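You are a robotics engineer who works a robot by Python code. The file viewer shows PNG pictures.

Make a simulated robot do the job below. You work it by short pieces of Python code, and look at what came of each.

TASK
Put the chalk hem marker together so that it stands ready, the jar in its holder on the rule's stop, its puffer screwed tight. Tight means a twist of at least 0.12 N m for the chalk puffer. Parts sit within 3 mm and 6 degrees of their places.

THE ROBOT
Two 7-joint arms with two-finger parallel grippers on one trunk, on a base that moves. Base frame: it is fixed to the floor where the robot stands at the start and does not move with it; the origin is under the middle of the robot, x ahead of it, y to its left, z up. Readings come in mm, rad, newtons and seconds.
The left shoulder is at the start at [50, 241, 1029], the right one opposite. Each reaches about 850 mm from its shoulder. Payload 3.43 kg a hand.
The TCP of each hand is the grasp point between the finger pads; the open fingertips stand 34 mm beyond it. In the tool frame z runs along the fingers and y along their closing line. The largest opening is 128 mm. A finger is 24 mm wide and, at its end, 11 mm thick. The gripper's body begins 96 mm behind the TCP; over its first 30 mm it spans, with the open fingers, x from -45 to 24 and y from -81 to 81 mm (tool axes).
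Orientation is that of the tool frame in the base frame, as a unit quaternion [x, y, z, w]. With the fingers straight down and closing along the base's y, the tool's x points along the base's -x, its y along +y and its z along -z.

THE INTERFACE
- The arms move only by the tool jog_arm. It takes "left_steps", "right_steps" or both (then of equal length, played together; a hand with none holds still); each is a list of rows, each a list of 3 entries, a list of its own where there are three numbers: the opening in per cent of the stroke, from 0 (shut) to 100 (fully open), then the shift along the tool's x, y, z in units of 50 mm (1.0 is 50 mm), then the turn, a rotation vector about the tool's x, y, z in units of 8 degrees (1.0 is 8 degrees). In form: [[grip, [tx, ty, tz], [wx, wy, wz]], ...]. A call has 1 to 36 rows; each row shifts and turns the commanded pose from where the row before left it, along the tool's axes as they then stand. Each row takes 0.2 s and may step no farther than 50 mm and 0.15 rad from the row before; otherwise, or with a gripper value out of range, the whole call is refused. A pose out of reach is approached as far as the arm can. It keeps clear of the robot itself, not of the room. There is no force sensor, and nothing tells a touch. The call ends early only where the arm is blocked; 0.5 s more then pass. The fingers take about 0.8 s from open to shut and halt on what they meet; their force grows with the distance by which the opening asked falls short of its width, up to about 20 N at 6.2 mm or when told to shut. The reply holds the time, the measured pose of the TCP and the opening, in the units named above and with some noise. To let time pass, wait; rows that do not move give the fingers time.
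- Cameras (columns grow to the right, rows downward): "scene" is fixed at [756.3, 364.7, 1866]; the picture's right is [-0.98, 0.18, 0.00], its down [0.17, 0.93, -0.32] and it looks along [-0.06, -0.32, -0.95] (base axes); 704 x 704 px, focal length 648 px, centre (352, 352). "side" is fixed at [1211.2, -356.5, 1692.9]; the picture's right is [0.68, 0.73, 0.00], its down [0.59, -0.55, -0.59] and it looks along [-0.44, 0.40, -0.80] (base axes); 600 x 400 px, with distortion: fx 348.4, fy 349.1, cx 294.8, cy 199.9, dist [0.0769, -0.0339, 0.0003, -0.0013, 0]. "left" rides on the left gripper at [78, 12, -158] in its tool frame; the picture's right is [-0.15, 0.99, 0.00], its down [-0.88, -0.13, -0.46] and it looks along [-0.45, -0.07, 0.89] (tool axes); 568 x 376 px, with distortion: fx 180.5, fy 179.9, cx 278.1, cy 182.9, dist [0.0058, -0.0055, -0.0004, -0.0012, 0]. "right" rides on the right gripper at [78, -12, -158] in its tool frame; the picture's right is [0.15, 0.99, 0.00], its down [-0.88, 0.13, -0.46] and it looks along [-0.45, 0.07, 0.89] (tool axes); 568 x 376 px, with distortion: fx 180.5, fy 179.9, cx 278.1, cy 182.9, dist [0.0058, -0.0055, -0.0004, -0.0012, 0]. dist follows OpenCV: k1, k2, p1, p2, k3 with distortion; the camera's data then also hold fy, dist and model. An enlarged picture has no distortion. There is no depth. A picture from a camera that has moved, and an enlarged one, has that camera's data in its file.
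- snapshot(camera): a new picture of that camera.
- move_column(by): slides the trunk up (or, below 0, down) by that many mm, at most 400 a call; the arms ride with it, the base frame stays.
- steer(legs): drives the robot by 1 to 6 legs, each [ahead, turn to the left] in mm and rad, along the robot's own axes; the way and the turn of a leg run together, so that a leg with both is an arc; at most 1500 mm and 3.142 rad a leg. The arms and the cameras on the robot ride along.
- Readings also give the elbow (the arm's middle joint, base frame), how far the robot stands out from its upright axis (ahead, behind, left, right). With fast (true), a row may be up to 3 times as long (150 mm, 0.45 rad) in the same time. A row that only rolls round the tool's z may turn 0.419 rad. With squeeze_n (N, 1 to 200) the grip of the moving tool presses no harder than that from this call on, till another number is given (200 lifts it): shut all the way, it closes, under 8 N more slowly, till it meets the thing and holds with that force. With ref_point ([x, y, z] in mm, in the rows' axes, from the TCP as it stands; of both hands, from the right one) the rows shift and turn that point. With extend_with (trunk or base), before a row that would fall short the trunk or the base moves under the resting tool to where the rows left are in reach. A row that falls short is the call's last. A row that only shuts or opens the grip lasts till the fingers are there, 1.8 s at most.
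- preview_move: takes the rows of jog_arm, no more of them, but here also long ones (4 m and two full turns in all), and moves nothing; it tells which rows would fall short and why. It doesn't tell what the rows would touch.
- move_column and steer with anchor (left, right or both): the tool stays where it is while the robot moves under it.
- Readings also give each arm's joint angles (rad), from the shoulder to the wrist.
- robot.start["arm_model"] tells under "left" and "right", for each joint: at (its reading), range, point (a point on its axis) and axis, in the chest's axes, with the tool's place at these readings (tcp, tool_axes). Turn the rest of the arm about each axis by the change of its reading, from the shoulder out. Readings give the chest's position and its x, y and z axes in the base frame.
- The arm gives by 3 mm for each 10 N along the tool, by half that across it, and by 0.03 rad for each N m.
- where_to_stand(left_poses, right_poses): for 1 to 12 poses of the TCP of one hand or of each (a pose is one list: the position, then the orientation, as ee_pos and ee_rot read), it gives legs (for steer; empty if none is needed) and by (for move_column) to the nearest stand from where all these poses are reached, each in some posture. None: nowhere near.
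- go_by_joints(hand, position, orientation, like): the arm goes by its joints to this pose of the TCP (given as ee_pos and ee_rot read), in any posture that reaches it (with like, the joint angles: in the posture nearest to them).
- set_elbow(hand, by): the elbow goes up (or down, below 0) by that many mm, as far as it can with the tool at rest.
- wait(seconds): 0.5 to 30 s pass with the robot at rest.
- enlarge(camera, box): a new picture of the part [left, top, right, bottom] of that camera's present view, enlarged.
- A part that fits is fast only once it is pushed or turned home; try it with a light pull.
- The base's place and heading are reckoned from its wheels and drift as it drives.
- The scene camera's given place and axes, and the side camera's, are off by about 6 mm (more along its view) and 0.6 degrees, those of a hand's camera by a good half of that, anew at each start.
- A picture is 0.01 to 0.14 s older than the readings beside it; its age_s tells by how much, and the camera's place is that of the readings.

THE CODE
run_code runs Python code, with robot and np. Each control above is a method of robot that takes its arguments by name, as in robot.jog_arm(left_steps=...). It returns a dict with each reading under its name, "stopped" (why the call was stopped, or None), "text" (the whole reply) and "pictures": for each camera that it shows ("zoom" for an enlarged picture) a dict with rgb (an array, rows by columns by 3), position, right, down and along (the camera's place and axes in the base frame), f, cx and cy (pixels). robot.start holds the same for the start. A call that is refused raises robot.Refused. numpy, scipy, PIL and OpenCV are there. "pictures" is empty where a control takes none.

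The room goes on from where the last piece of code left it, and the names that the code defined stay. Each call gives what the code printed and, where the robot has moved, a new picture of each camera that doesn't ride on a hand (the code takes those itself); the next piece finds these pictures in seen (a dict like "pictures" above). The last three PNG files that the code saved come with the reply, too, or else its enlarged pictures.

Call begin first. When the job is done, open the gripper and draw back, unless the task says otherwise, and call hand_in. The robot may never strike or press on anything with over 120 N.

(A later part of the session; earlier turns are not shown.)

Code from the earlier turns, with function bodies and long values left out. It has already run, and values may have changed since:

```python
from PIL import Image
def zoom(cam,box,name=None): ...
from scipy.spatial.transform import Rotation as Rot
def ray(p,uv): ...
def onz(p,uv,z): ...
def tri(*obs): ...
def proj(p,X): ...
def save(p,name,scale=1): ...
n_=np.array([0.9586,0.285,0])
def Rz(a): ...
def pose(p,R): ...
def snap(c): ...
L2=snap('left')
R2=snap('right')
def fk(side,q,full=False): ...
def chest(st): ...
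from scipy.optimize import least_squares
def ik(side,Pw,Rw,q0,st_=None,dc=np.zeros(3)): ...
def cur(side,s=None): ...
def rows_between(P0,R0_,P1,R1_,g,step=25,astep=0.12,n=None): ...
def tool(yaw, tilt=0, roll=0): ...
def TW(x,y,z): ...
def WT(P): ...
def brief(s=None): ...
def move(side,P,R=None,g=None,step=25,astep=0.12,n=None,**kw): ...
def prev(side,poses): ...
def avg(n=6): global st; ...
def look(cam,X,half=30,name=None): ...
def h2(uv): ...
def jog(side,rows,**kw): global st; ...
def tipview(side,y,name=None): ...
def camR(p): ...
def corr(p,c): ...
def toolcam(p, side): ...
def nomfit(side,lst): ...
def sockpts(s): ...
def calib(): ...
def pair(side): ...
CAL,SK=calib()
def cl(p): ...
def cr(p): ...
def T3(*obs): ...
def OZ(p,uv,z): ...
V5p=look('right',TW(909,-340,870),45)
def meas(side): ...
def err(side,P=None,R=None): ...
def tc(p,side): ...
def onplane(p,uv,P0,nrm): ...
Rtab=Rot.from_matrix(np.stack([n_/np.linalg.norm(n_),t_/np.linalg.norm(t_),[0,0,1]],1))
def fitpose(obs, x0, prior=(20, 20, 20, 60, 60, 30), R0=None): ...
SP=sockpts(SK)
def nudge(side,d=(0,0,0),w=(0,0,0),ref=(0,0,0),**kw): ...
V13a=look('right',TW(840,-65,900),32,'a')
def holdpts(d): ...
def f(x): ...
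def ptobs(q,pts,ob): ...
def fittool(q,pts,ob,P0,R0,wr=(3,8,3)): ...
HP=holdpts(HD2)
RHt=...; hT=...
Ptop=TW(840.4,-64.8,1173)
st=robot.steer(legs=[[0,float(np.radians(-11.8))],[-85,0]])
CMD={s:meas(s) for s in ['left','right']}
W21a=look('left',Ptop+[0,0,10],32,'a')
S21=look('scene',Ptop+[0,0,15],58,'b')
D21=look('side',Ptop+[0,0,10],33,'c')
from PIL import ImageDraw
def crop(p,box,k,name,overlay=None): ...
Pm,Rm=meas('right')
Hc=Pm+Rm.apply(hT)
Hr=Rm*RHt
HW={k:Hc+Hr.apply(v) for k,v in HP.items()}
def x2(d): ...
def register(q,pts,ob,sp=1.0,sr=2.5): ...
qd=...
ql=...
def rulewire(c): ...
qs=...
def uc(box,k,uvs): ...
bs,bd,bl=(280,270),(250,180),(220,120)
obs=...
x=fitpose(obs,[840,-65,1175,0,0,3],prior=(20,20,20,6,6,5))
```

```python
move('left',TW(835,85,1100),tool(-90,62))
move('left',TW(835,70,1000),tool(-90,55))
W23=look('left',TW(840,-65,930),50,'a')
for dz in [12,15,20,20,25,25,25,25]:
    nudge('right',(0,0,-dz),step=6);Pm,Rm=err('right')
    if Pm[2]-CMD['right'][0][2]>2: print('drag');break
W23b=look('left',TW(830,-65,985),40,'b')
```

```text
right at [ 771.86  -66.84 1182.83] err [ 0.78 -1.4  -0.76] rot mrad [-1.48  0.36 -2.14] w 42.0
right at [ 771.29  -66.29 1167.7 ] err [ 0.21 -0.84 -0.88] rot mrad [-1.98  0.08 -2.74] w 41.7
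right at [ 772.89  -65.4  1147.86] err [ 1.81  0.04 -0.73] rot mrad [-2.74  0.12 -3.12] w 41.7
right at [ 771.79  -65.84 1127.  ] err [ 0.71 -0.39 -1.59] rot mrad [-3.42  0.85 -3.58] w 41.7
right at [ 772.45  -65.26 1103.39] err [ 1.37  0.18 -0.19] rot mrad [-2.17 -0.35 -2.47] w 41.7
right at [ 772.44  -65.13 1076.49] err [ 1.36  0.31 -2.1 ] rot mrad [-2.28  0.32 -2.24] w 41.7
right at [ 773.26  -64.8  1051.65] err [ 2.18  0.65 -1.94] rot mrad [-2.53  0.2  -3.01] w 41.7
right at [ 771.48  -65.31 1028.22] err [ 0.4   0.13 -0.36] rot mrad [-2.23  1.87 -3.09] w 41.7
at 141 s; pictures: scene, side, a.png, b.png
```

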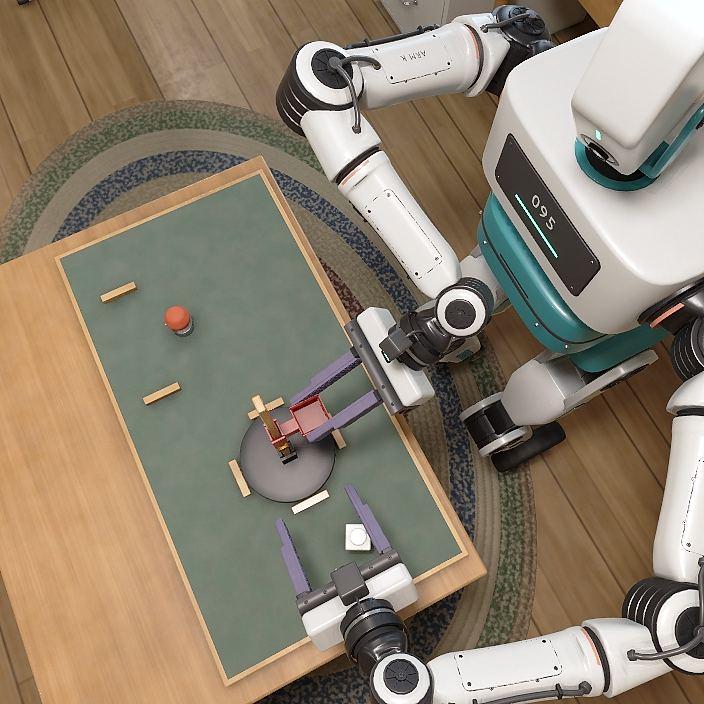

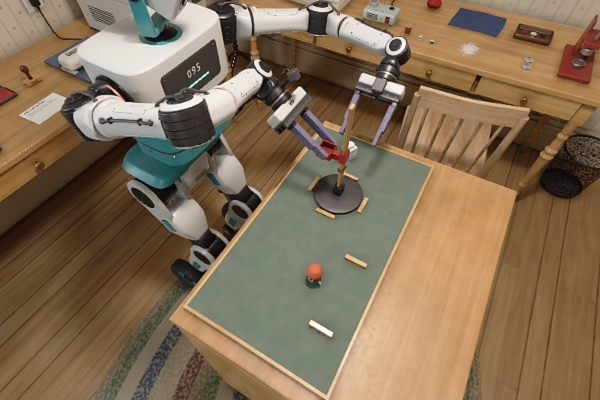

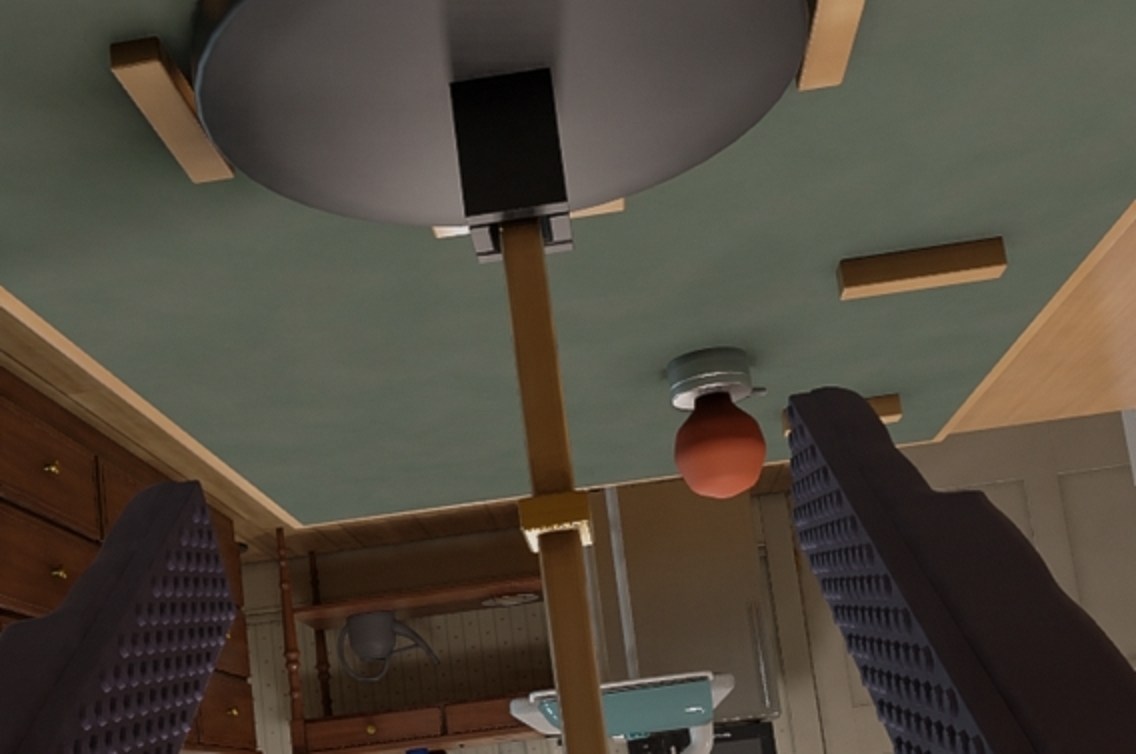

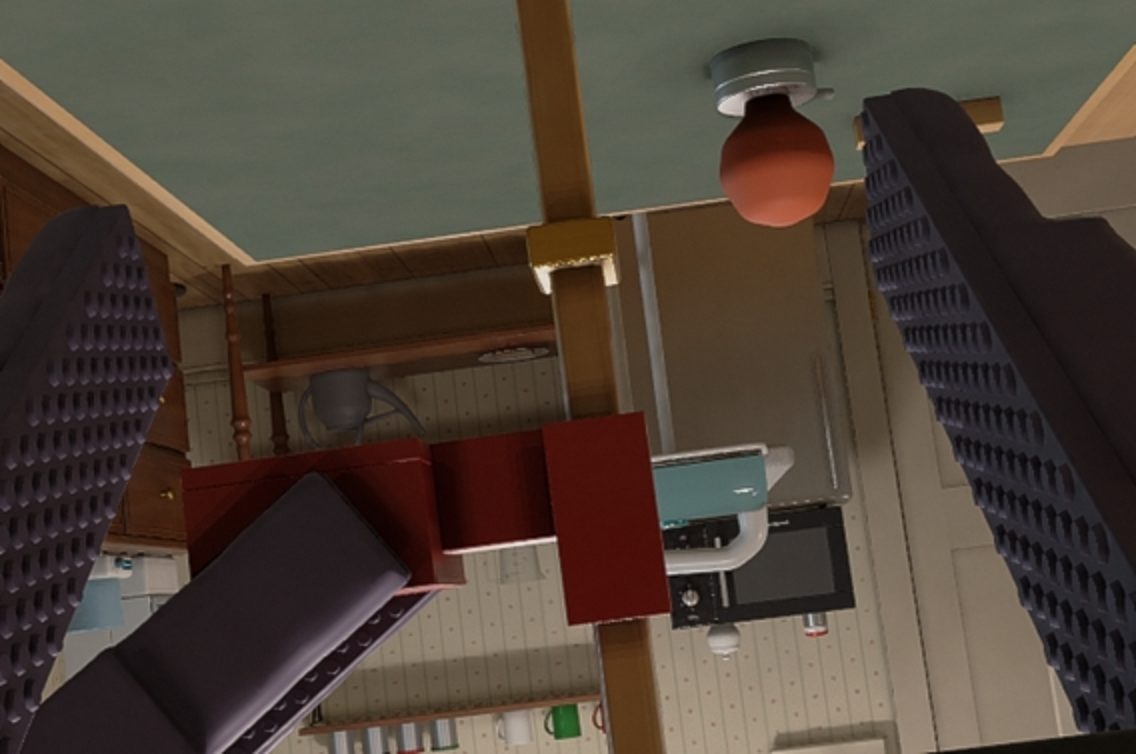

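```python
nudge('right',(0,0,-23),step=6);err('right')
for dz in [2,2,2,2]:
    nudge('right',(0,0,-dz),n=1);Pm,Rm=err('right')
W24=look('left',TW(830,-65,975),32,'a')
```

```text
right at [ 771.15  -65.49 1003.85] err [ 0.07 -0.04 -1.74] rot mrad [-2.21 -0.42 -2.84] w 41.7
right at [ 770.9   -65.74 1003.02] err [-0.17 -0.3  -0.57] rot mrad [-2.53  1.38 -1.91] w 41.7
right at [771.4  -65.76 999.5 ] err [ 0.32 -0.31 -2.09] rot mrad [-3.64  0.89 -3.57] w 41.7
right at [771.67 -66.24 999.26] err [ 0.59 -0.8  -0.33] rot mrad [-1.19 -6.23 -2.81] w 41.7
right at [772.1  -65.23 998.91] err [1.02 0.22 1.32] rot mrad [ -0.52 -10.12  -2.02] w 41.7
at 144 s; pictures: scene, side, a.png
```

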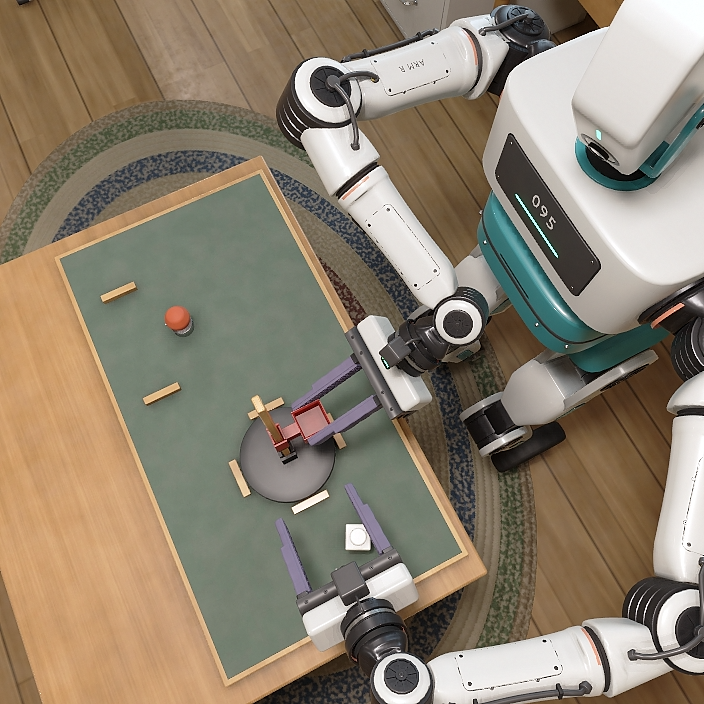

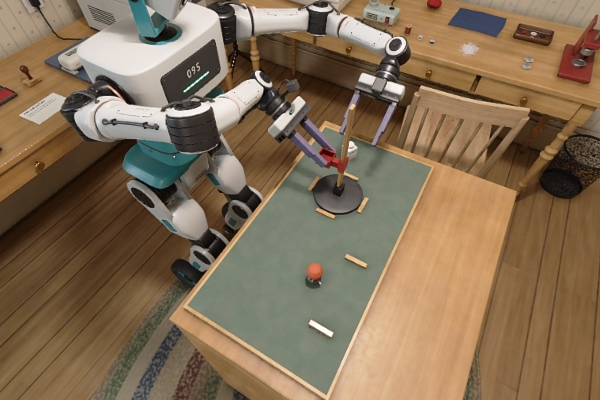

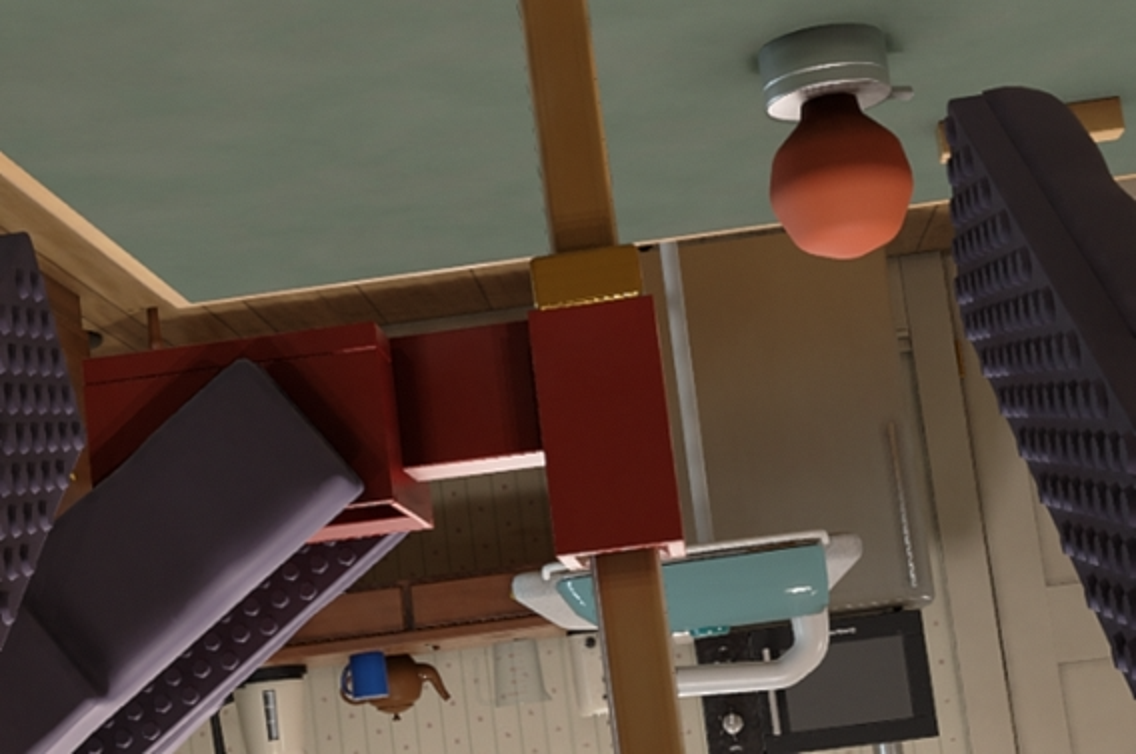

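```python
nudge('right',(0,0,-1.2),n=1);err('right')
nudge('right',(0,0,3.6),n=2);err('right')
move('right',CMD['right'][0],g=55)
P,R=CMD['right'];move('right',P+R.apply([0,0,-60]),R,step=12);err('right')
W25=look('left',TW(820,-65,975),32,'a');V25=look('right',TW(805,-65,985),36,'b')
```

```text
right at [772.05 -64.93 998.81] err [0.97 0.51 2.43] rot mrad [  0.43 -14.17  -1.45] w 41.7
right at [771.77 -64.98 998.78] err [ 0.7   0.47 -1.21] rot mrad [-1.91 -6.31 -0.71] w 41.7
right at [ 724.04  -65.61 1033.63] err [ 1.97  0.17 -0.97] rot mrad [ 2.86  1.06 -0.13] w 69.9
at 148 s; pictures: scene, side, a.png, b.png
```

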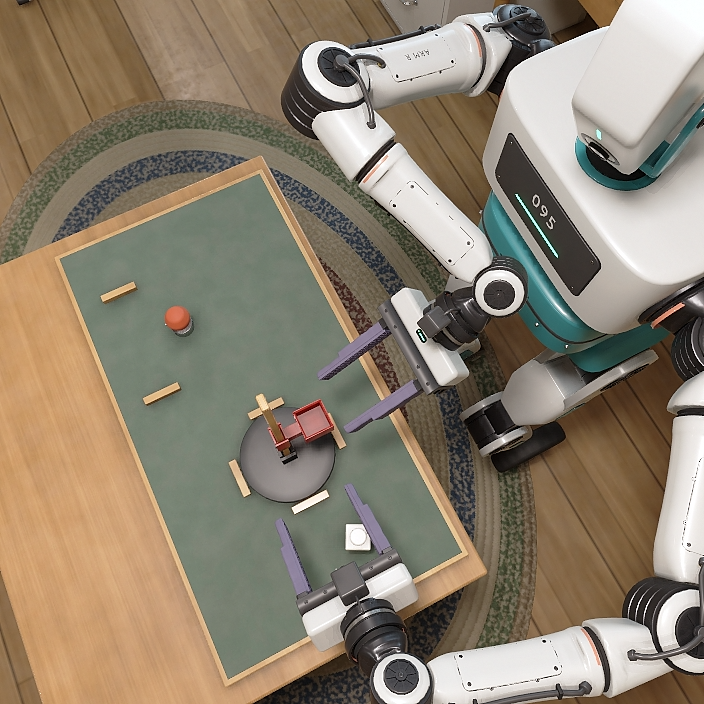

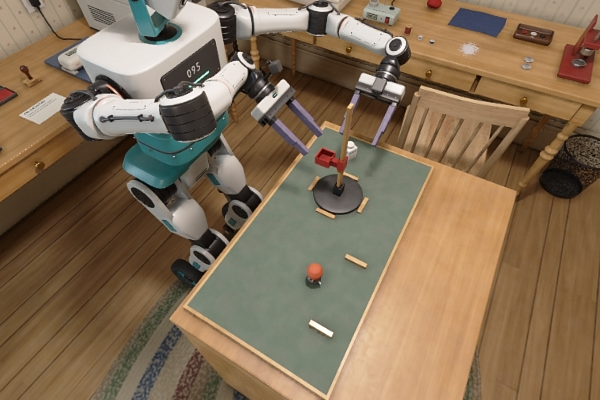

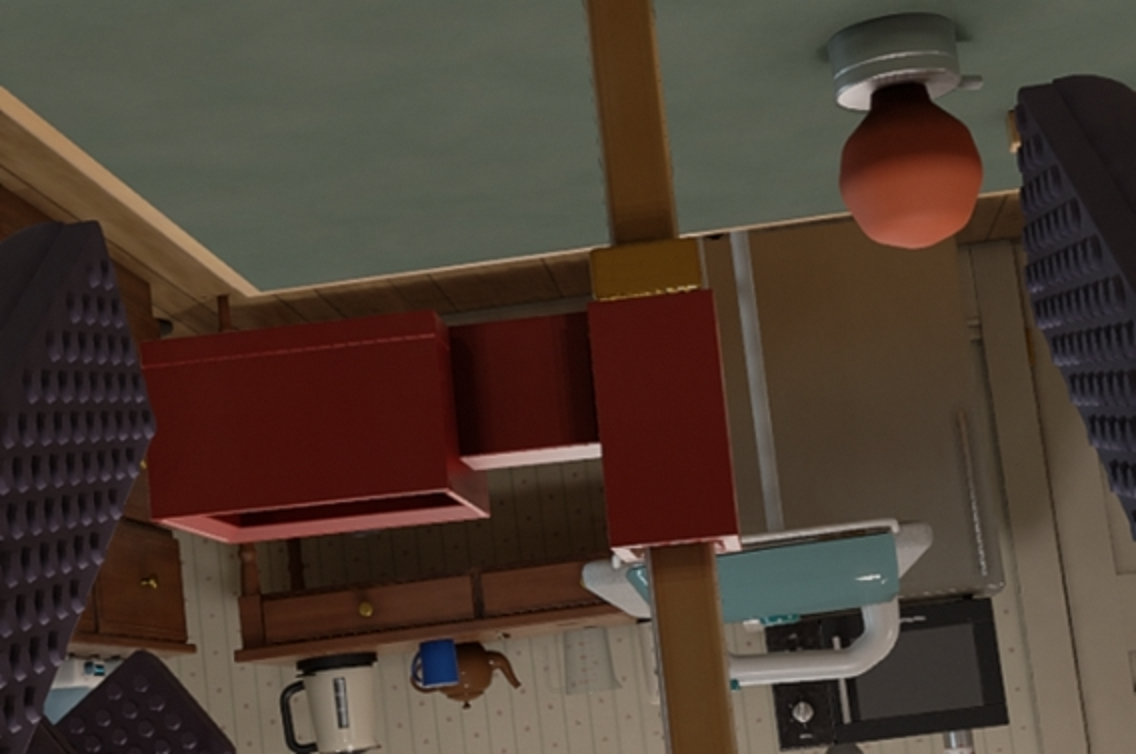

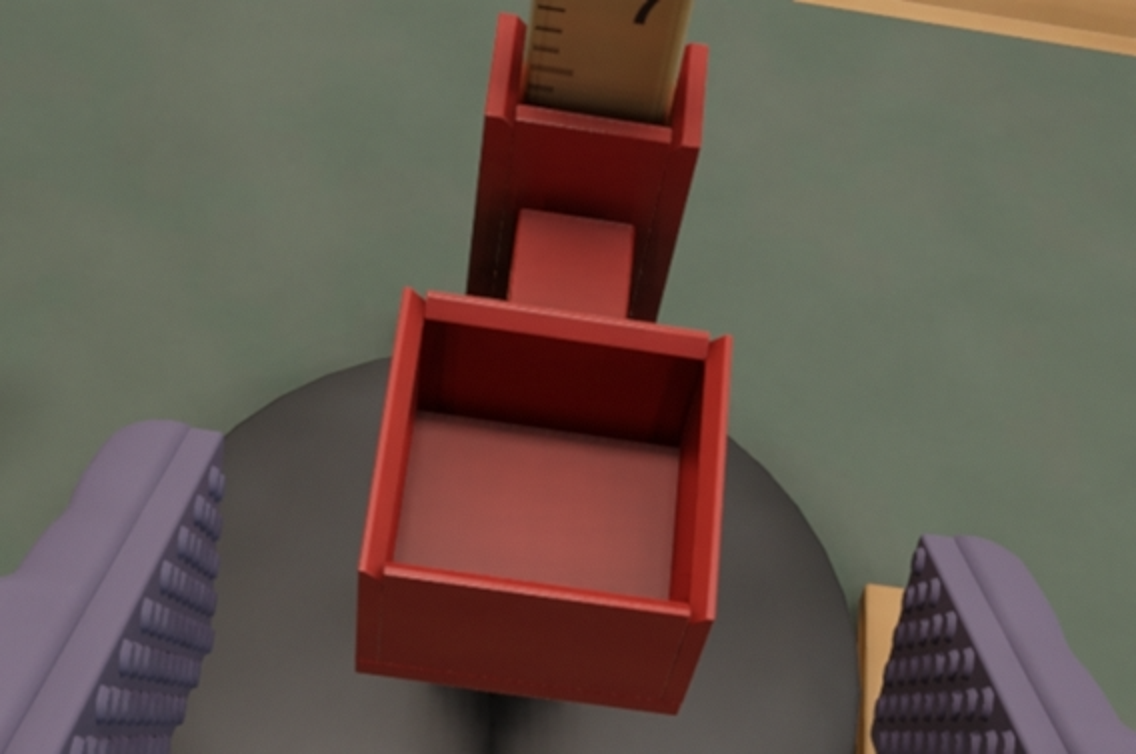

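```python
qa=register(cr(V13a),SP,dict(A=(471,134),B=(750,183),C=(701,362),D=(446,318)))
for uv in [(586,442),(562,661)]: print(WT(onplane(qa,uv,TW(SK[0]-5,0,0),n_)))
move('right',TW(720,-200,1060),tool(-180,-50))
move('right',TW(780,-330,1040),tool(-90,0),g=100)
move('right',TW(850,-340,960),tool(0,45));err('right');brief()
V26=snap('right');save(V26,'b',2);V26p=look('right',TW(907,-340,870),32,'a')
```

```text
reg [-0.75 -0.75 -0.4   0.83 -1.28  0.21] rms 0.4292812285344548
[834.91 -63.32 916.95]
[834.91 -63.21 942.34]
right at [ 850.08 -340.81  959.17] err [-0.03 -0.76 -0.83] rot mrad [ 0.32 -3.85  3.72] w 127.9
left [ 835.03   69.64 1000.4 ] w 90.1 q [1.403, 0.88, -1.333, 1.206, 2.36, -1.356, -1.332]
right [ 849.72 -341.    959.4 ] w 127.9 q [1.855, 0.857, -1.993, 2.042, -2.311, 1.075, -1.691]
at 156 s; pictures: scene, side, b.png, a.png
```

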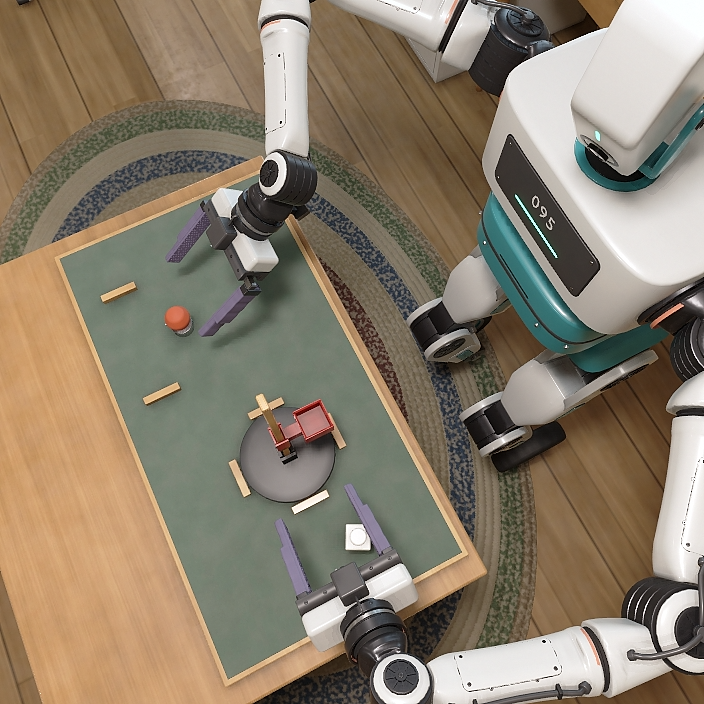

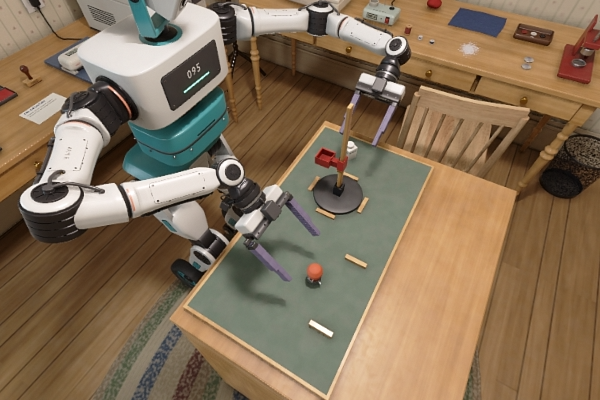

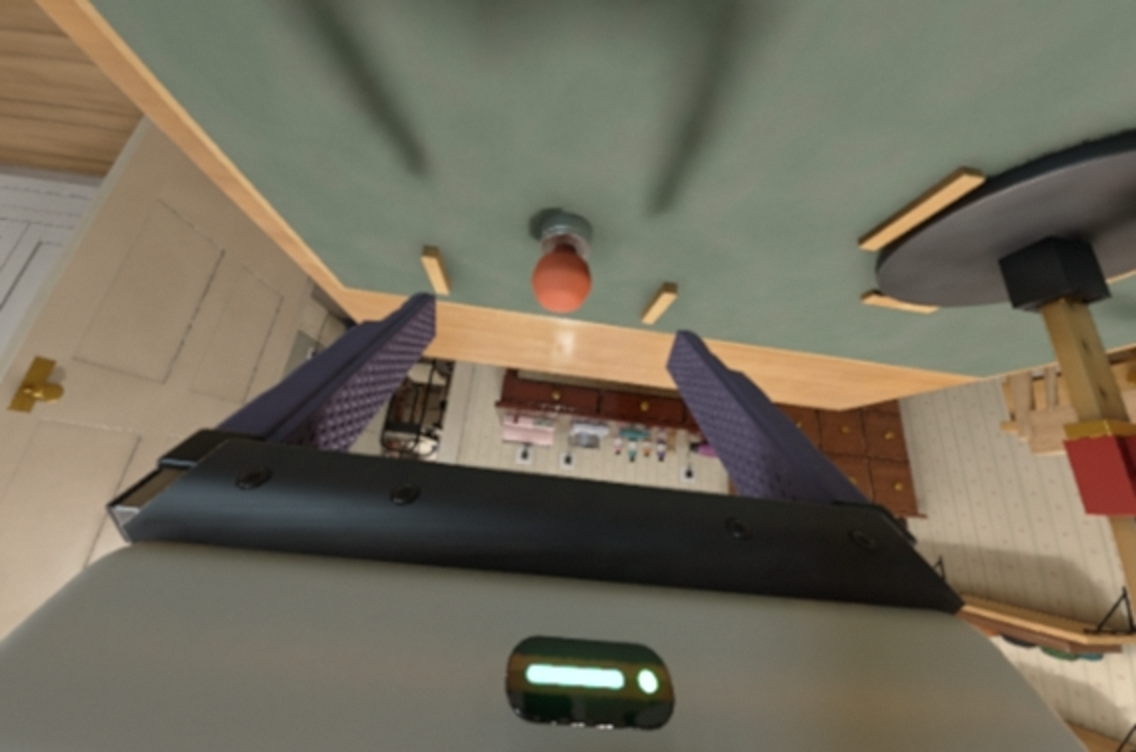

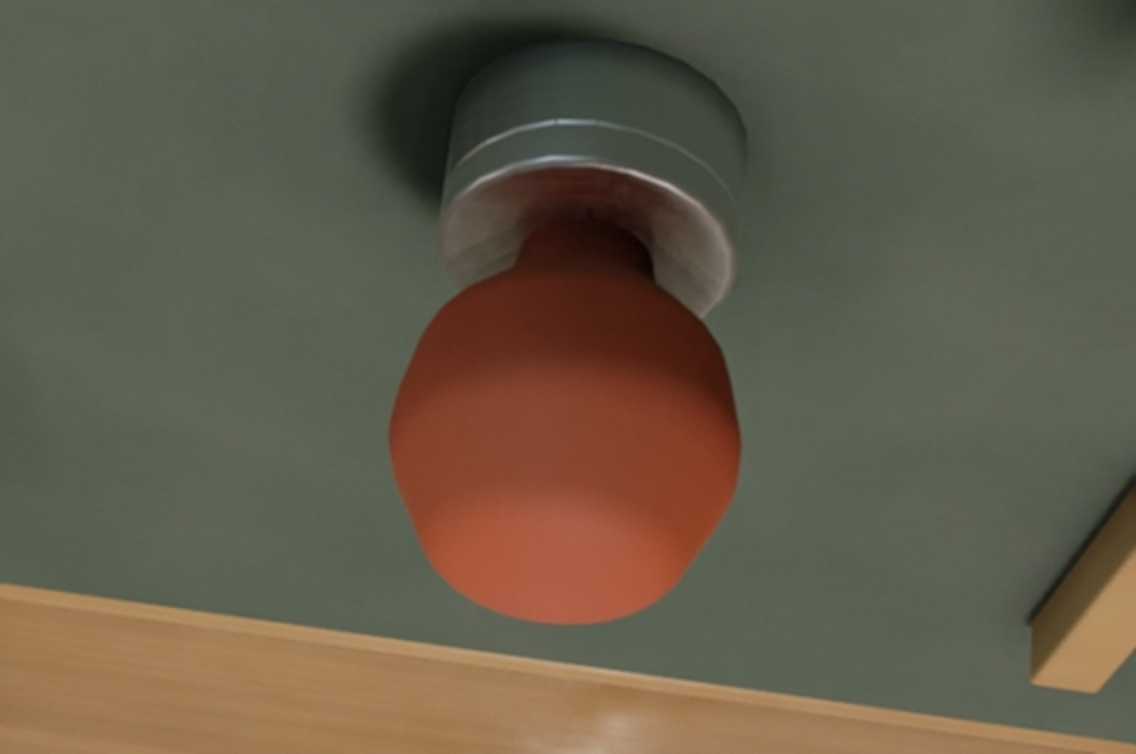

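```python
def raydist(q,uv,c):
    o,d=ray(q,h2(uv));o=WT(o);d=WT(d);nn=np.array([-d[1],d[0]]);nn/=np.linalg.norm(nn)
    t=((np.array(c)-o[:2])@d[:2])/(d[:2]@d[:2]);return (o[:2]-np.array(c))@nn,o[2]+t*d[2]
q1=cr(V26p);q2=cl(W25);q3=cr(V5p)
def f(x):
    c=x[:2];res=[]
    for uv in [(462,88),(520,50),(580,39),(660,53),(720,92),(746,130)]: res.append(np.linalg.norm(OZ(q1,uv,x[2])[:2]-c)-x[3])
    for uv in [(447,212),(500,170),(570,157),(640,167),(700,205),(733,262),(715,305)]: res.append(np.linalg.norm(OZ(q1,uv,x[4])[:2]-c)-x[3]+0.3)
    for q,uv,w in [(q1,(389,435),1),(q1,(742,440),1),(q2,(839,180),.4),(q2,(982,172),.4)]: res.append(w*(abs(raydist(q,uv,c)[0])-x[5]))
    res.append((x[2]-840.5)*0.3)
    return res
s=least_squares(f,[907,-340,840.5,17,857,19.5]);print(s.x,s.fun);PC=s.x[:2]
for q,uv in [(q1,(389,435)),(q1,(742,440)),(q2,(839,180)),(q2,(982,172)),(q2,(912,248)),(q2,(871,97)),(q2,(846,141))]: print(raydist(q,uv,PC))
pp=np.array([OZ(q3,uv,887)[:2] for uv in [(433,325),(717,340),(578,178),(572,491)]]);print(pp)
print('nozzle',OZ(q3,(487,462),855)[:2]-PC, T3((q3,(487,462)),(q2,(981,82))))
Rj=tool(-27.5+180,-70)
hd=np.array([np.cos(np.radians(-27.5)),np.sin(np.radians(-27.5)),0])
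Pj=TW(*(np.array([798.7,99.3,868])-18*hd))
print(Rj.as_matrix())
for Rj_ in [Rj]:
    for q0 in [st['left_joint angles'],[1.5,0.8,-1.5,1.8,1.0,-1.0,2.5],[1.5,0.8,-1.5,1.8,1.0,-1.0,-2.5]]:
        print(ik('left',Pj,Rj_,np.array(q0)))
```

```text
[ 906.68 -339.09  842.01   17.83  857.93   20.1 ] [ 0.31 -0.08 -0.02 -0.09 -0.18  0.27 -0.14 -0.07  0.17  0.31 -0.5  -0.07  0.09 -0.11  0.16  0.06 -0.19  0.45]
(np.float64(-19.99725199583984), np.float64(885.9800940034605))
(np.float64(20.260559821758058), np.float64(881.3551644264131))
(np.float64(-20.249830126142143), np.float64(880.9909657064097))
(np.float64(19.62589013349819), np.float64(885.2131230904052))
(np.float64(-2.6501550091829116), np.float64(903.5556294045249))
(np.float64(-8.035143016415162), np.float64(858.3594037440234))
(np.float64(-16.767058879267186), np.float64(870.0115096674707))
[[ 906.72 -359.  ]
 [ 902.63 -319.05]
 [ 885.8  -341.45]
 [ 926.09 -336.31]]
nozzle [ 23.95 -11.59] (array([ 931.05, -350.63,  855.25]), [0.5, 0.5])
[[ 0.34 -0.19  0.92]
 [-0.07 -0.98 -0.18]
 [ 0.94  0.   -0.34]]
(array([ 0.13,  1.22, -0.69,  2.1 , -0.2 , -0.28, -1.88]), np.float64(0.010704639476366053))
(array([ 1.24,  1.32, -1.96,  2.1 ,  2.34,  0.46,  2.1 ]), np.float64(0.0035785549949034308))
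(array([ 0.39,  1.29, -1.  ,  2.1 , -0.49, -0.32, -1.52]), np.float64(0.007698700139151063))
at 156 s; pictures: none, as the robot has not moved
```

```python
print([l for l in st['text'].split('\n') if 'allow' in l])
site=np.array([755,-255.])
def jarpose(c,heading,z=868,tilt=70,back=18):
    hd=np.array([np.cos(np.radians(heading)),np.sin(np.radians(heading)),0])
    return TW(*(np.r_[c,z]-back*hd)),tool(heading+180,-tilt)
path=[(TW(770,130,1060),tool(-50,40)),(TW(770,130,1060),tool(-50,40,-90)),(TW(770,130,1060),tool(-50,40,-179)),(Pj+[0,0,90],Rj),(Pj,Rj)]
prev('left',path)
path2=[(TW(770,130,1060),tool(-50,40)),(TW(770,130,1060),tool(-50,40,90)),(TW(770,130,1060),tool(-50,40,179)),(Pj+[0,0,90],Rj),(Pj,Rj)]
prev('left',path2)
for pth in [path,path2]:
    q=np.array(st['left_joint angles']);P0,R0_=CMD['left']
    for P,R in pth+[jarpose((720,40),-35,910),jarpose((720,-150),-45,910),jarpose(site,-45,910),jarpose(site,-45)]:
        for t in np.linspace(0,1,7)[1:]:
            q,e=ik('left',P0+(P-P0)*t,R0_*Rot.from_rotvec((R0_.inv()*R).as_rotvec()*t),q)
        print(q,round(e,1));P0,R0_=P,R
    print()
```

```text
["right joints allow a turn about the tool's z of: [5.585, -1.571]"]
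22 every row is in reach
22 left hand would fall short: row 16, 17, 18, 19 (row 16: joint 7 at its end (1 is at the shoulder); short by 0.0 mm and 0.105 rad; another posture of the arm reaches the last pose; with extend_with the robot looks for a place from which the rows are in reach)
[ 1.66  1.32 -1.38  1.95  1.86 -1.15 -0.24] 0.0
[ 1.72  1.33 -1.44  1.95  1.87 -1.13  1.32] 0.0
[ 1.77  1.33 -1.5   1.95  1.88 -1.12  2.87] 0.0
[ 2.06  1.38 -2.55  2.27  2.77  0.4   1.85] 0.0
[ 1.62  1.24 -2.41  2.1   2.25  0.56  2.28] 0.0
[ 1.75  1.36 -2.51  2.41  2.38  0.55  1.99] 0.0
[ 1.59  0.62 -2.26  2.31  2.74  0.94  1.94] 0.0
[ 1.78  0.1  -2.39  2.02  2.84  1.01  2.34] 10.6
[ 1.5   0.22 -2.21  1.95  2.84  0.97  2.03] 0.8

[ 1.66  1.32 -1.38  1.95  1.86 -1.15 -0.24] 0.0
[ 1.61  1.32 -1.32  1.95  1.85 -1.16 -1.81] 0.0
[ 1.29  1.24 -0.91  2.1   1.57 -1.3  -2.98] 41.8
[ 1.72  1.44 -2.17  2.27 -0.22 -0.38 -1.5 ] 0.0
[ 1.35  1.3  -2.08  2.1  -0.83 -0.48 -1.  ] 0.0
[ 1.43  1.42 -2.15  2.41 -0.68 -0.5  -1.28] 0.0
[ 1.41  0.72 -2.07  2.31 -0.34 -0.88 -1.41] 0.0
[ 1.4   0.34 -1.96  2.03 -0.15 -0.94 -1.42] 0.0
[ 1.3   0.33 -2.    1.95 -0.28 -0.91 -1.38] 0.0
at 156 s; pictures: scene, side
```

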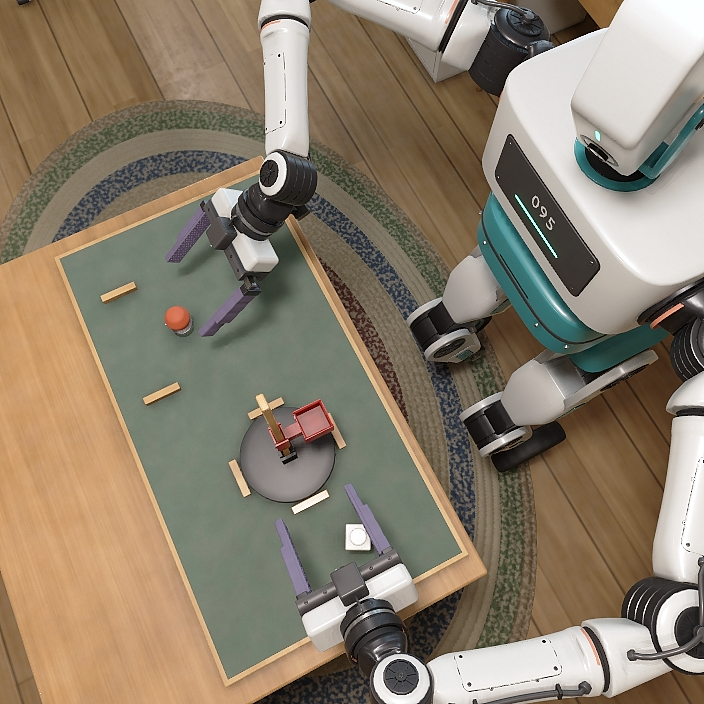

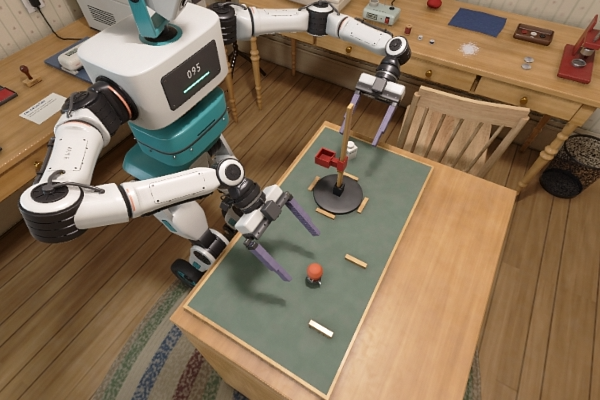

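```python
print('chair top',[ (WT(X),e) for X,e in [tri((L2,(411,170)),(R2,(462,192)))]])
move('left',TW(790,150,1080),tool(-80,45))
move('left',TW(740,230,1130),tool(-50,45));brief()
Pg=TW(745,200,1080)
qg,e=ik('left',Pg,Rj,np.array([1.5,1.35,-2.1,2.2,-0.5,-0.45,-1.3]));print(qg,e)
q0=np.array(st['left_joint angles']);c,C=chest(st)
for t in np.linspace(0,1,7): print(WT(c+C@fk('left',q0+(qg-q0)*t)[0]))
```

```text
chair top [(array([879.77, 498.05, 880.68]), [0.1, 0.1])]
left [ 740.42  229.75 1128.8 ] w 90.1 q [1.696, 1.506, -1.218, 1.773, 2.089, -1.356, -0.518]
right [ 849.91 -341.06  959.2 ] w 127.9 q [1.859, 0.857, -1.991, 2.042, -2.306, 1.077, -1.691]
[ 0.65  1.99 -0.81  2.33  1.57 -0.03 -2.98] 7.956225236758913
[ 742.07  230.17 1129.59]
[ 760.07  242.88 1105.52]
[ 770.12  253.97 1089.03]
[ 773.19  258.54 1080.09]
[ 770.25  252.16 1077.21]
[ 761.5   231.85 1077.78]
[ 745.76  196.9  1078.93]
at 159 s; pictures: scene, side
```

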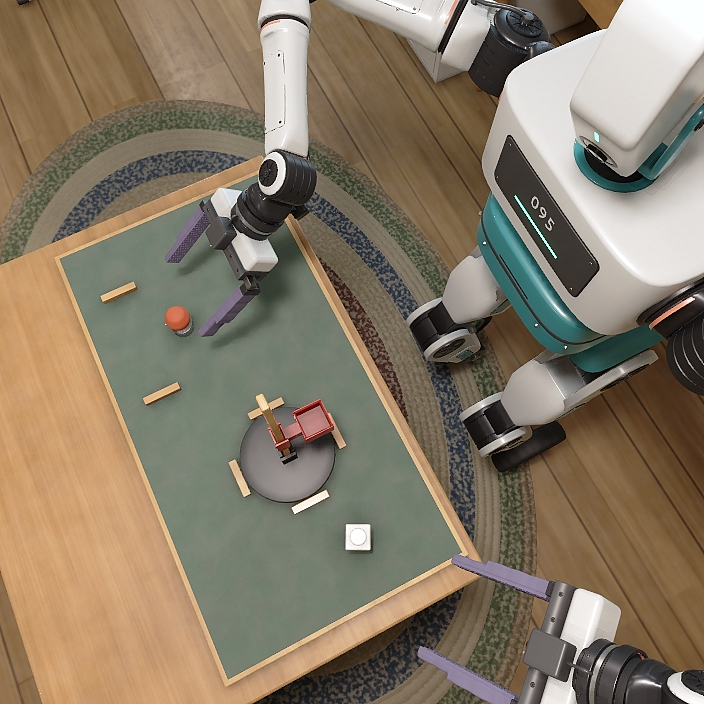

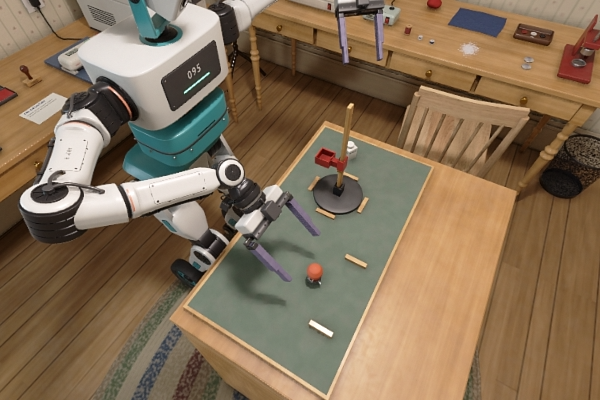

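```python
qa_,e=ik('left',Pj+[0,0,110],Rj,np.array([1.9,1.44,-2.3,2.27,-0.3,-0.45,-1.5]));print(qa_,e)
for qg in [qa_,np.array([2.05,1.45,-2.2,2.15,-0.4,-0.5,-1.4])]:
  for t in np.linspace(0,1,7):
    P,Rt=fk('left',q0+(qg-q0)*t);print(WT(c+C@P),WT(C@Rt[:,2]),WT(C@Rt[:,0]))
  print()
```

```text
[ 1.98  1.45 -2.36  2.3  -0.07 -0.37 -1.6 ] 0.0008287872306591942
[ 742.07  230.17 1129.59] [ 0.45 -0.54 -0.71] [-0.46  0.54 -0.71]
[ 784.56  261.83 1072.94] [ 0.58 -0.28 -0.77] [-0.3   0.8  -0.52]
[ 815.44  281.42 1040.11] [ 0.69 -0.08 -0.72] [-0.08  0.98 -0.19]
[ 836.1   275.62 1024.29] [ 0.8   0.01 -0.61] [0.16 0.96 0.22]
[ 842.3   239.79 1014.23] [ 0.88 -0.04 -0.48] [0.36 0.71 0.6 ]
[ 826.56  179.38 1000.23] [ 0.9  -0.21 -0.38] [0.43 0.29 0.85]
[782.88 107.64 978.01] [ 0.83 -0.43 -0.34] [ 0.3  -0.16  0.94]

[ 742.07  230.17 1129.59] [ 0.45 -0.54 -0.71] [-0.46  0.54 -0.71]
[ 791.68  283.51 1087.54] [ 0.62 -0.22 -0.76] [-0.34  0.79 -0.51]
[ 829.86  326.32 1078.99] [ 0.75  0.05 -0.66] [-0.2   0.97 -0.15]
[ 858.77  340.64 1094.63] [ 0.87  0.2  -0.46] [-0.06  0.95  0.29]
[ 876.58  318.37 1117.58] [ 0.96  0.18 -0.23] [0.04 0.71 0.71]
[ 878.57  263.59 1130.32] [ 1.    0.02 -0.05] [0.04 0.28 0.96]
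[ 860.44  190.4  1120.97] [ 0.97 -0.22  0.03] [-0.08 -0.21  0.97]
at 159 s; pictures: none, as the robot has not moved
```

```python
qg=np.array([1.95,1.42,-2.25,2.22,-0.3,-0.45,-1.45]);P,Rt=fk('left',qg);Pw=c+C@P;Rw=Rot.from_matrix(C@Rt);print(WT(Pw),WT(Rw.apply([0,0,1])))
st=robot.go_by_joints(hand='left',position=list(map(float,Pw)),orientation=list(map(float,Rw.as_quat())),like=list(map(float,qg)));brief()
CMD['left']=meas('left')
move('left',Pj+[0,0,75],Rj,g=55,step=15,astep=0.08);err('left');brief()
W27=snap('left');save(W27,'b',2);W27j=look('left',TW(799,99,870),36,'a')
```

```text
[ 830.39  140.04 1032.73] [ 0.92 -0.34 -0.18]
left [ 829.64  140.31 1032.2 ] w 90.1 q [1.662, 1.431, -1.976, 2.208, -0.319, -0.445, -1.478]
right [ 849.75 -340.9   959.4 ] w 127.9 q [1.833, 0.857, -1.99, 2.039, -2.332, 1.073, -1.681]
left at [781.95 107.3  943.76] err [-0.9  -0.33  0.76] rot mrad [-0.18  3.24  0.27] w 70.1
left [781.98 106.7  944.3 ] w 70.1 q [1.508, 1.414, -2.018, 2.243, -0.349, -0.394, -1.408]
right [ 849.75 -340.9   959.4 ] w 127.9 q [1.834, 0.857, -1.99, 2.039, -2.332, 1.073, -1.681]
at 165 s; pictures: scene, side, b.png, a.png
```

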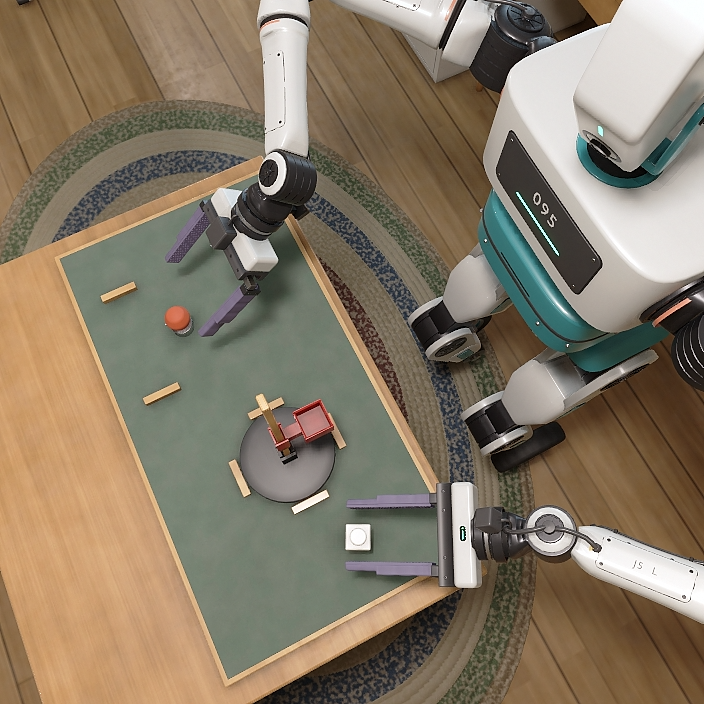

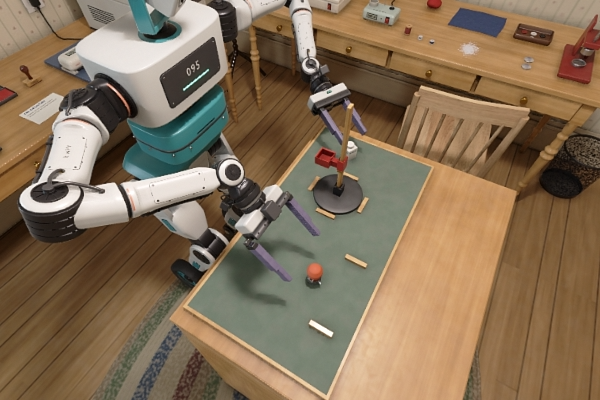

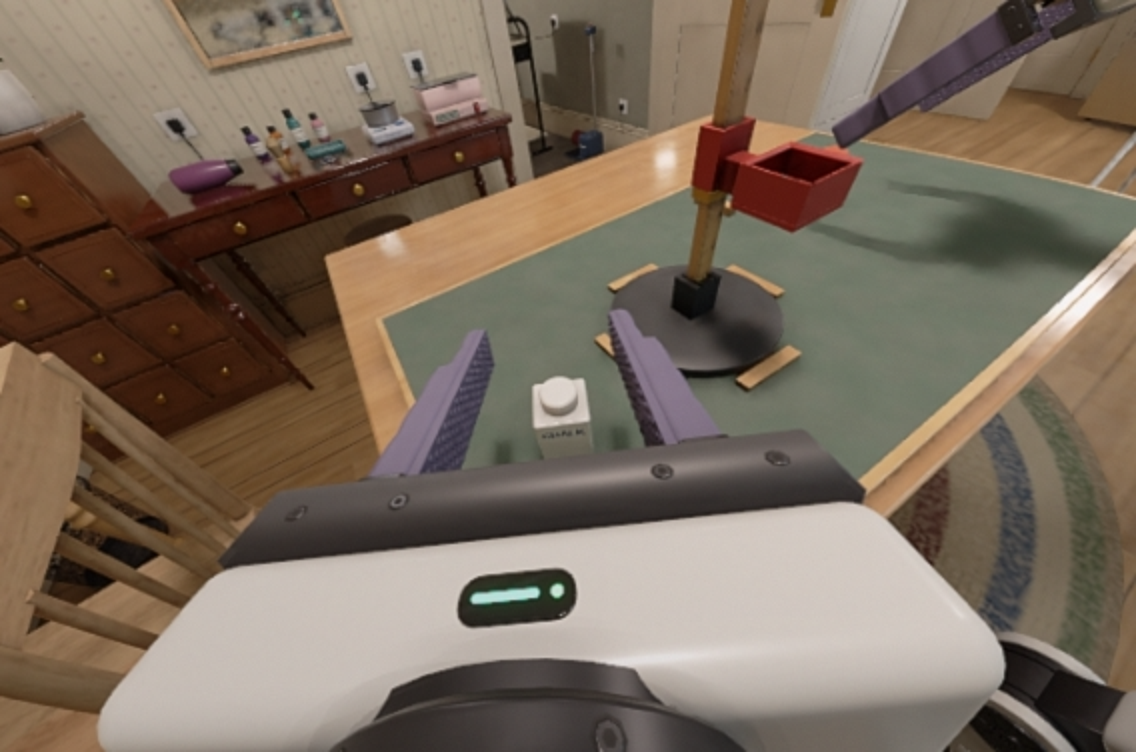

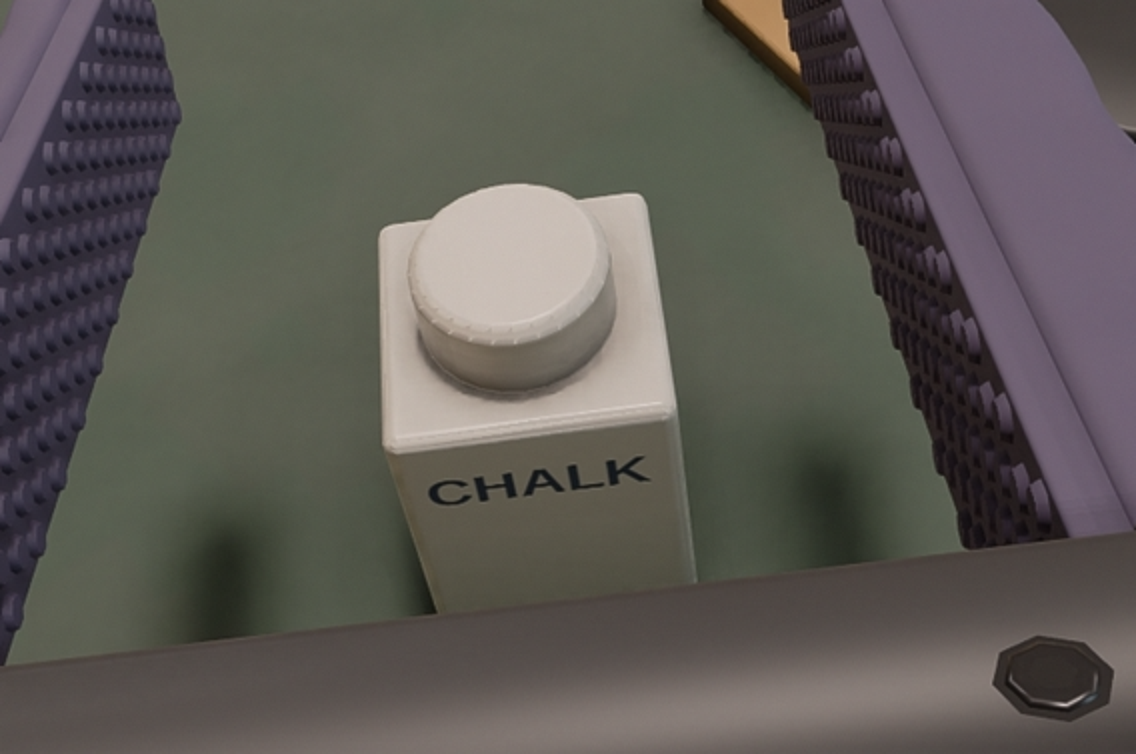

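```python
cs=np.array([OZ(cl(W27j),uv,885.5) for uv in [(378,229),(643,192),(677,412),(384,452)]]);print(cs,cs.mean(0))
v=(cs[0]+cs[1]-cs[2]-cs[3])[:2];u=(cs[0]+cs[3]-cs[1]-cs[2])[:2];a1=np.degrees(np.arctan2(v[1],v[0]));a2=np.degrees(np.arctan2(u[1],u[0]))-90;print(a1,a2,np.linalg.norm(v)/2,np.linalg.norm(u)/2)
jh=(a1+a2)/2
Pj,Rj=jarpose(cs.mean(0)[:2],jh,869)
move('left',Pj+[0,0,30],Rj,step=12);err('left')
move('left',Pj,Rj,step=8);err('left')
W28j=look('left',TW(799,99,870),48,'a');Z=look('scene',TW(770,110,870),58,'b')
```

```text
[[822.9  107.41 885.5 ]
 [806.75  75.61 885.5 ]
 [775.54  91.57 885.5 ]
 [791.58 123.42 885.5 ]] [799.19  99.5  885.5 ]
-27.080452196991306 -26.82632912029102 35.11178859777923 35.65994767358027
left at [782.7  106.19 898.96] err [-0.55 -1.48 -0.04] rot mrad [ 0.08  1.39 -3.49] w 70.1
left at [783.23 106.44 870.03] err [-0.03 -1.23  1.03] rot mrad [ 0.02  0.78 -1.44] w 70.1
at 167 s; pictures: scene, side, a.png, b.png
```

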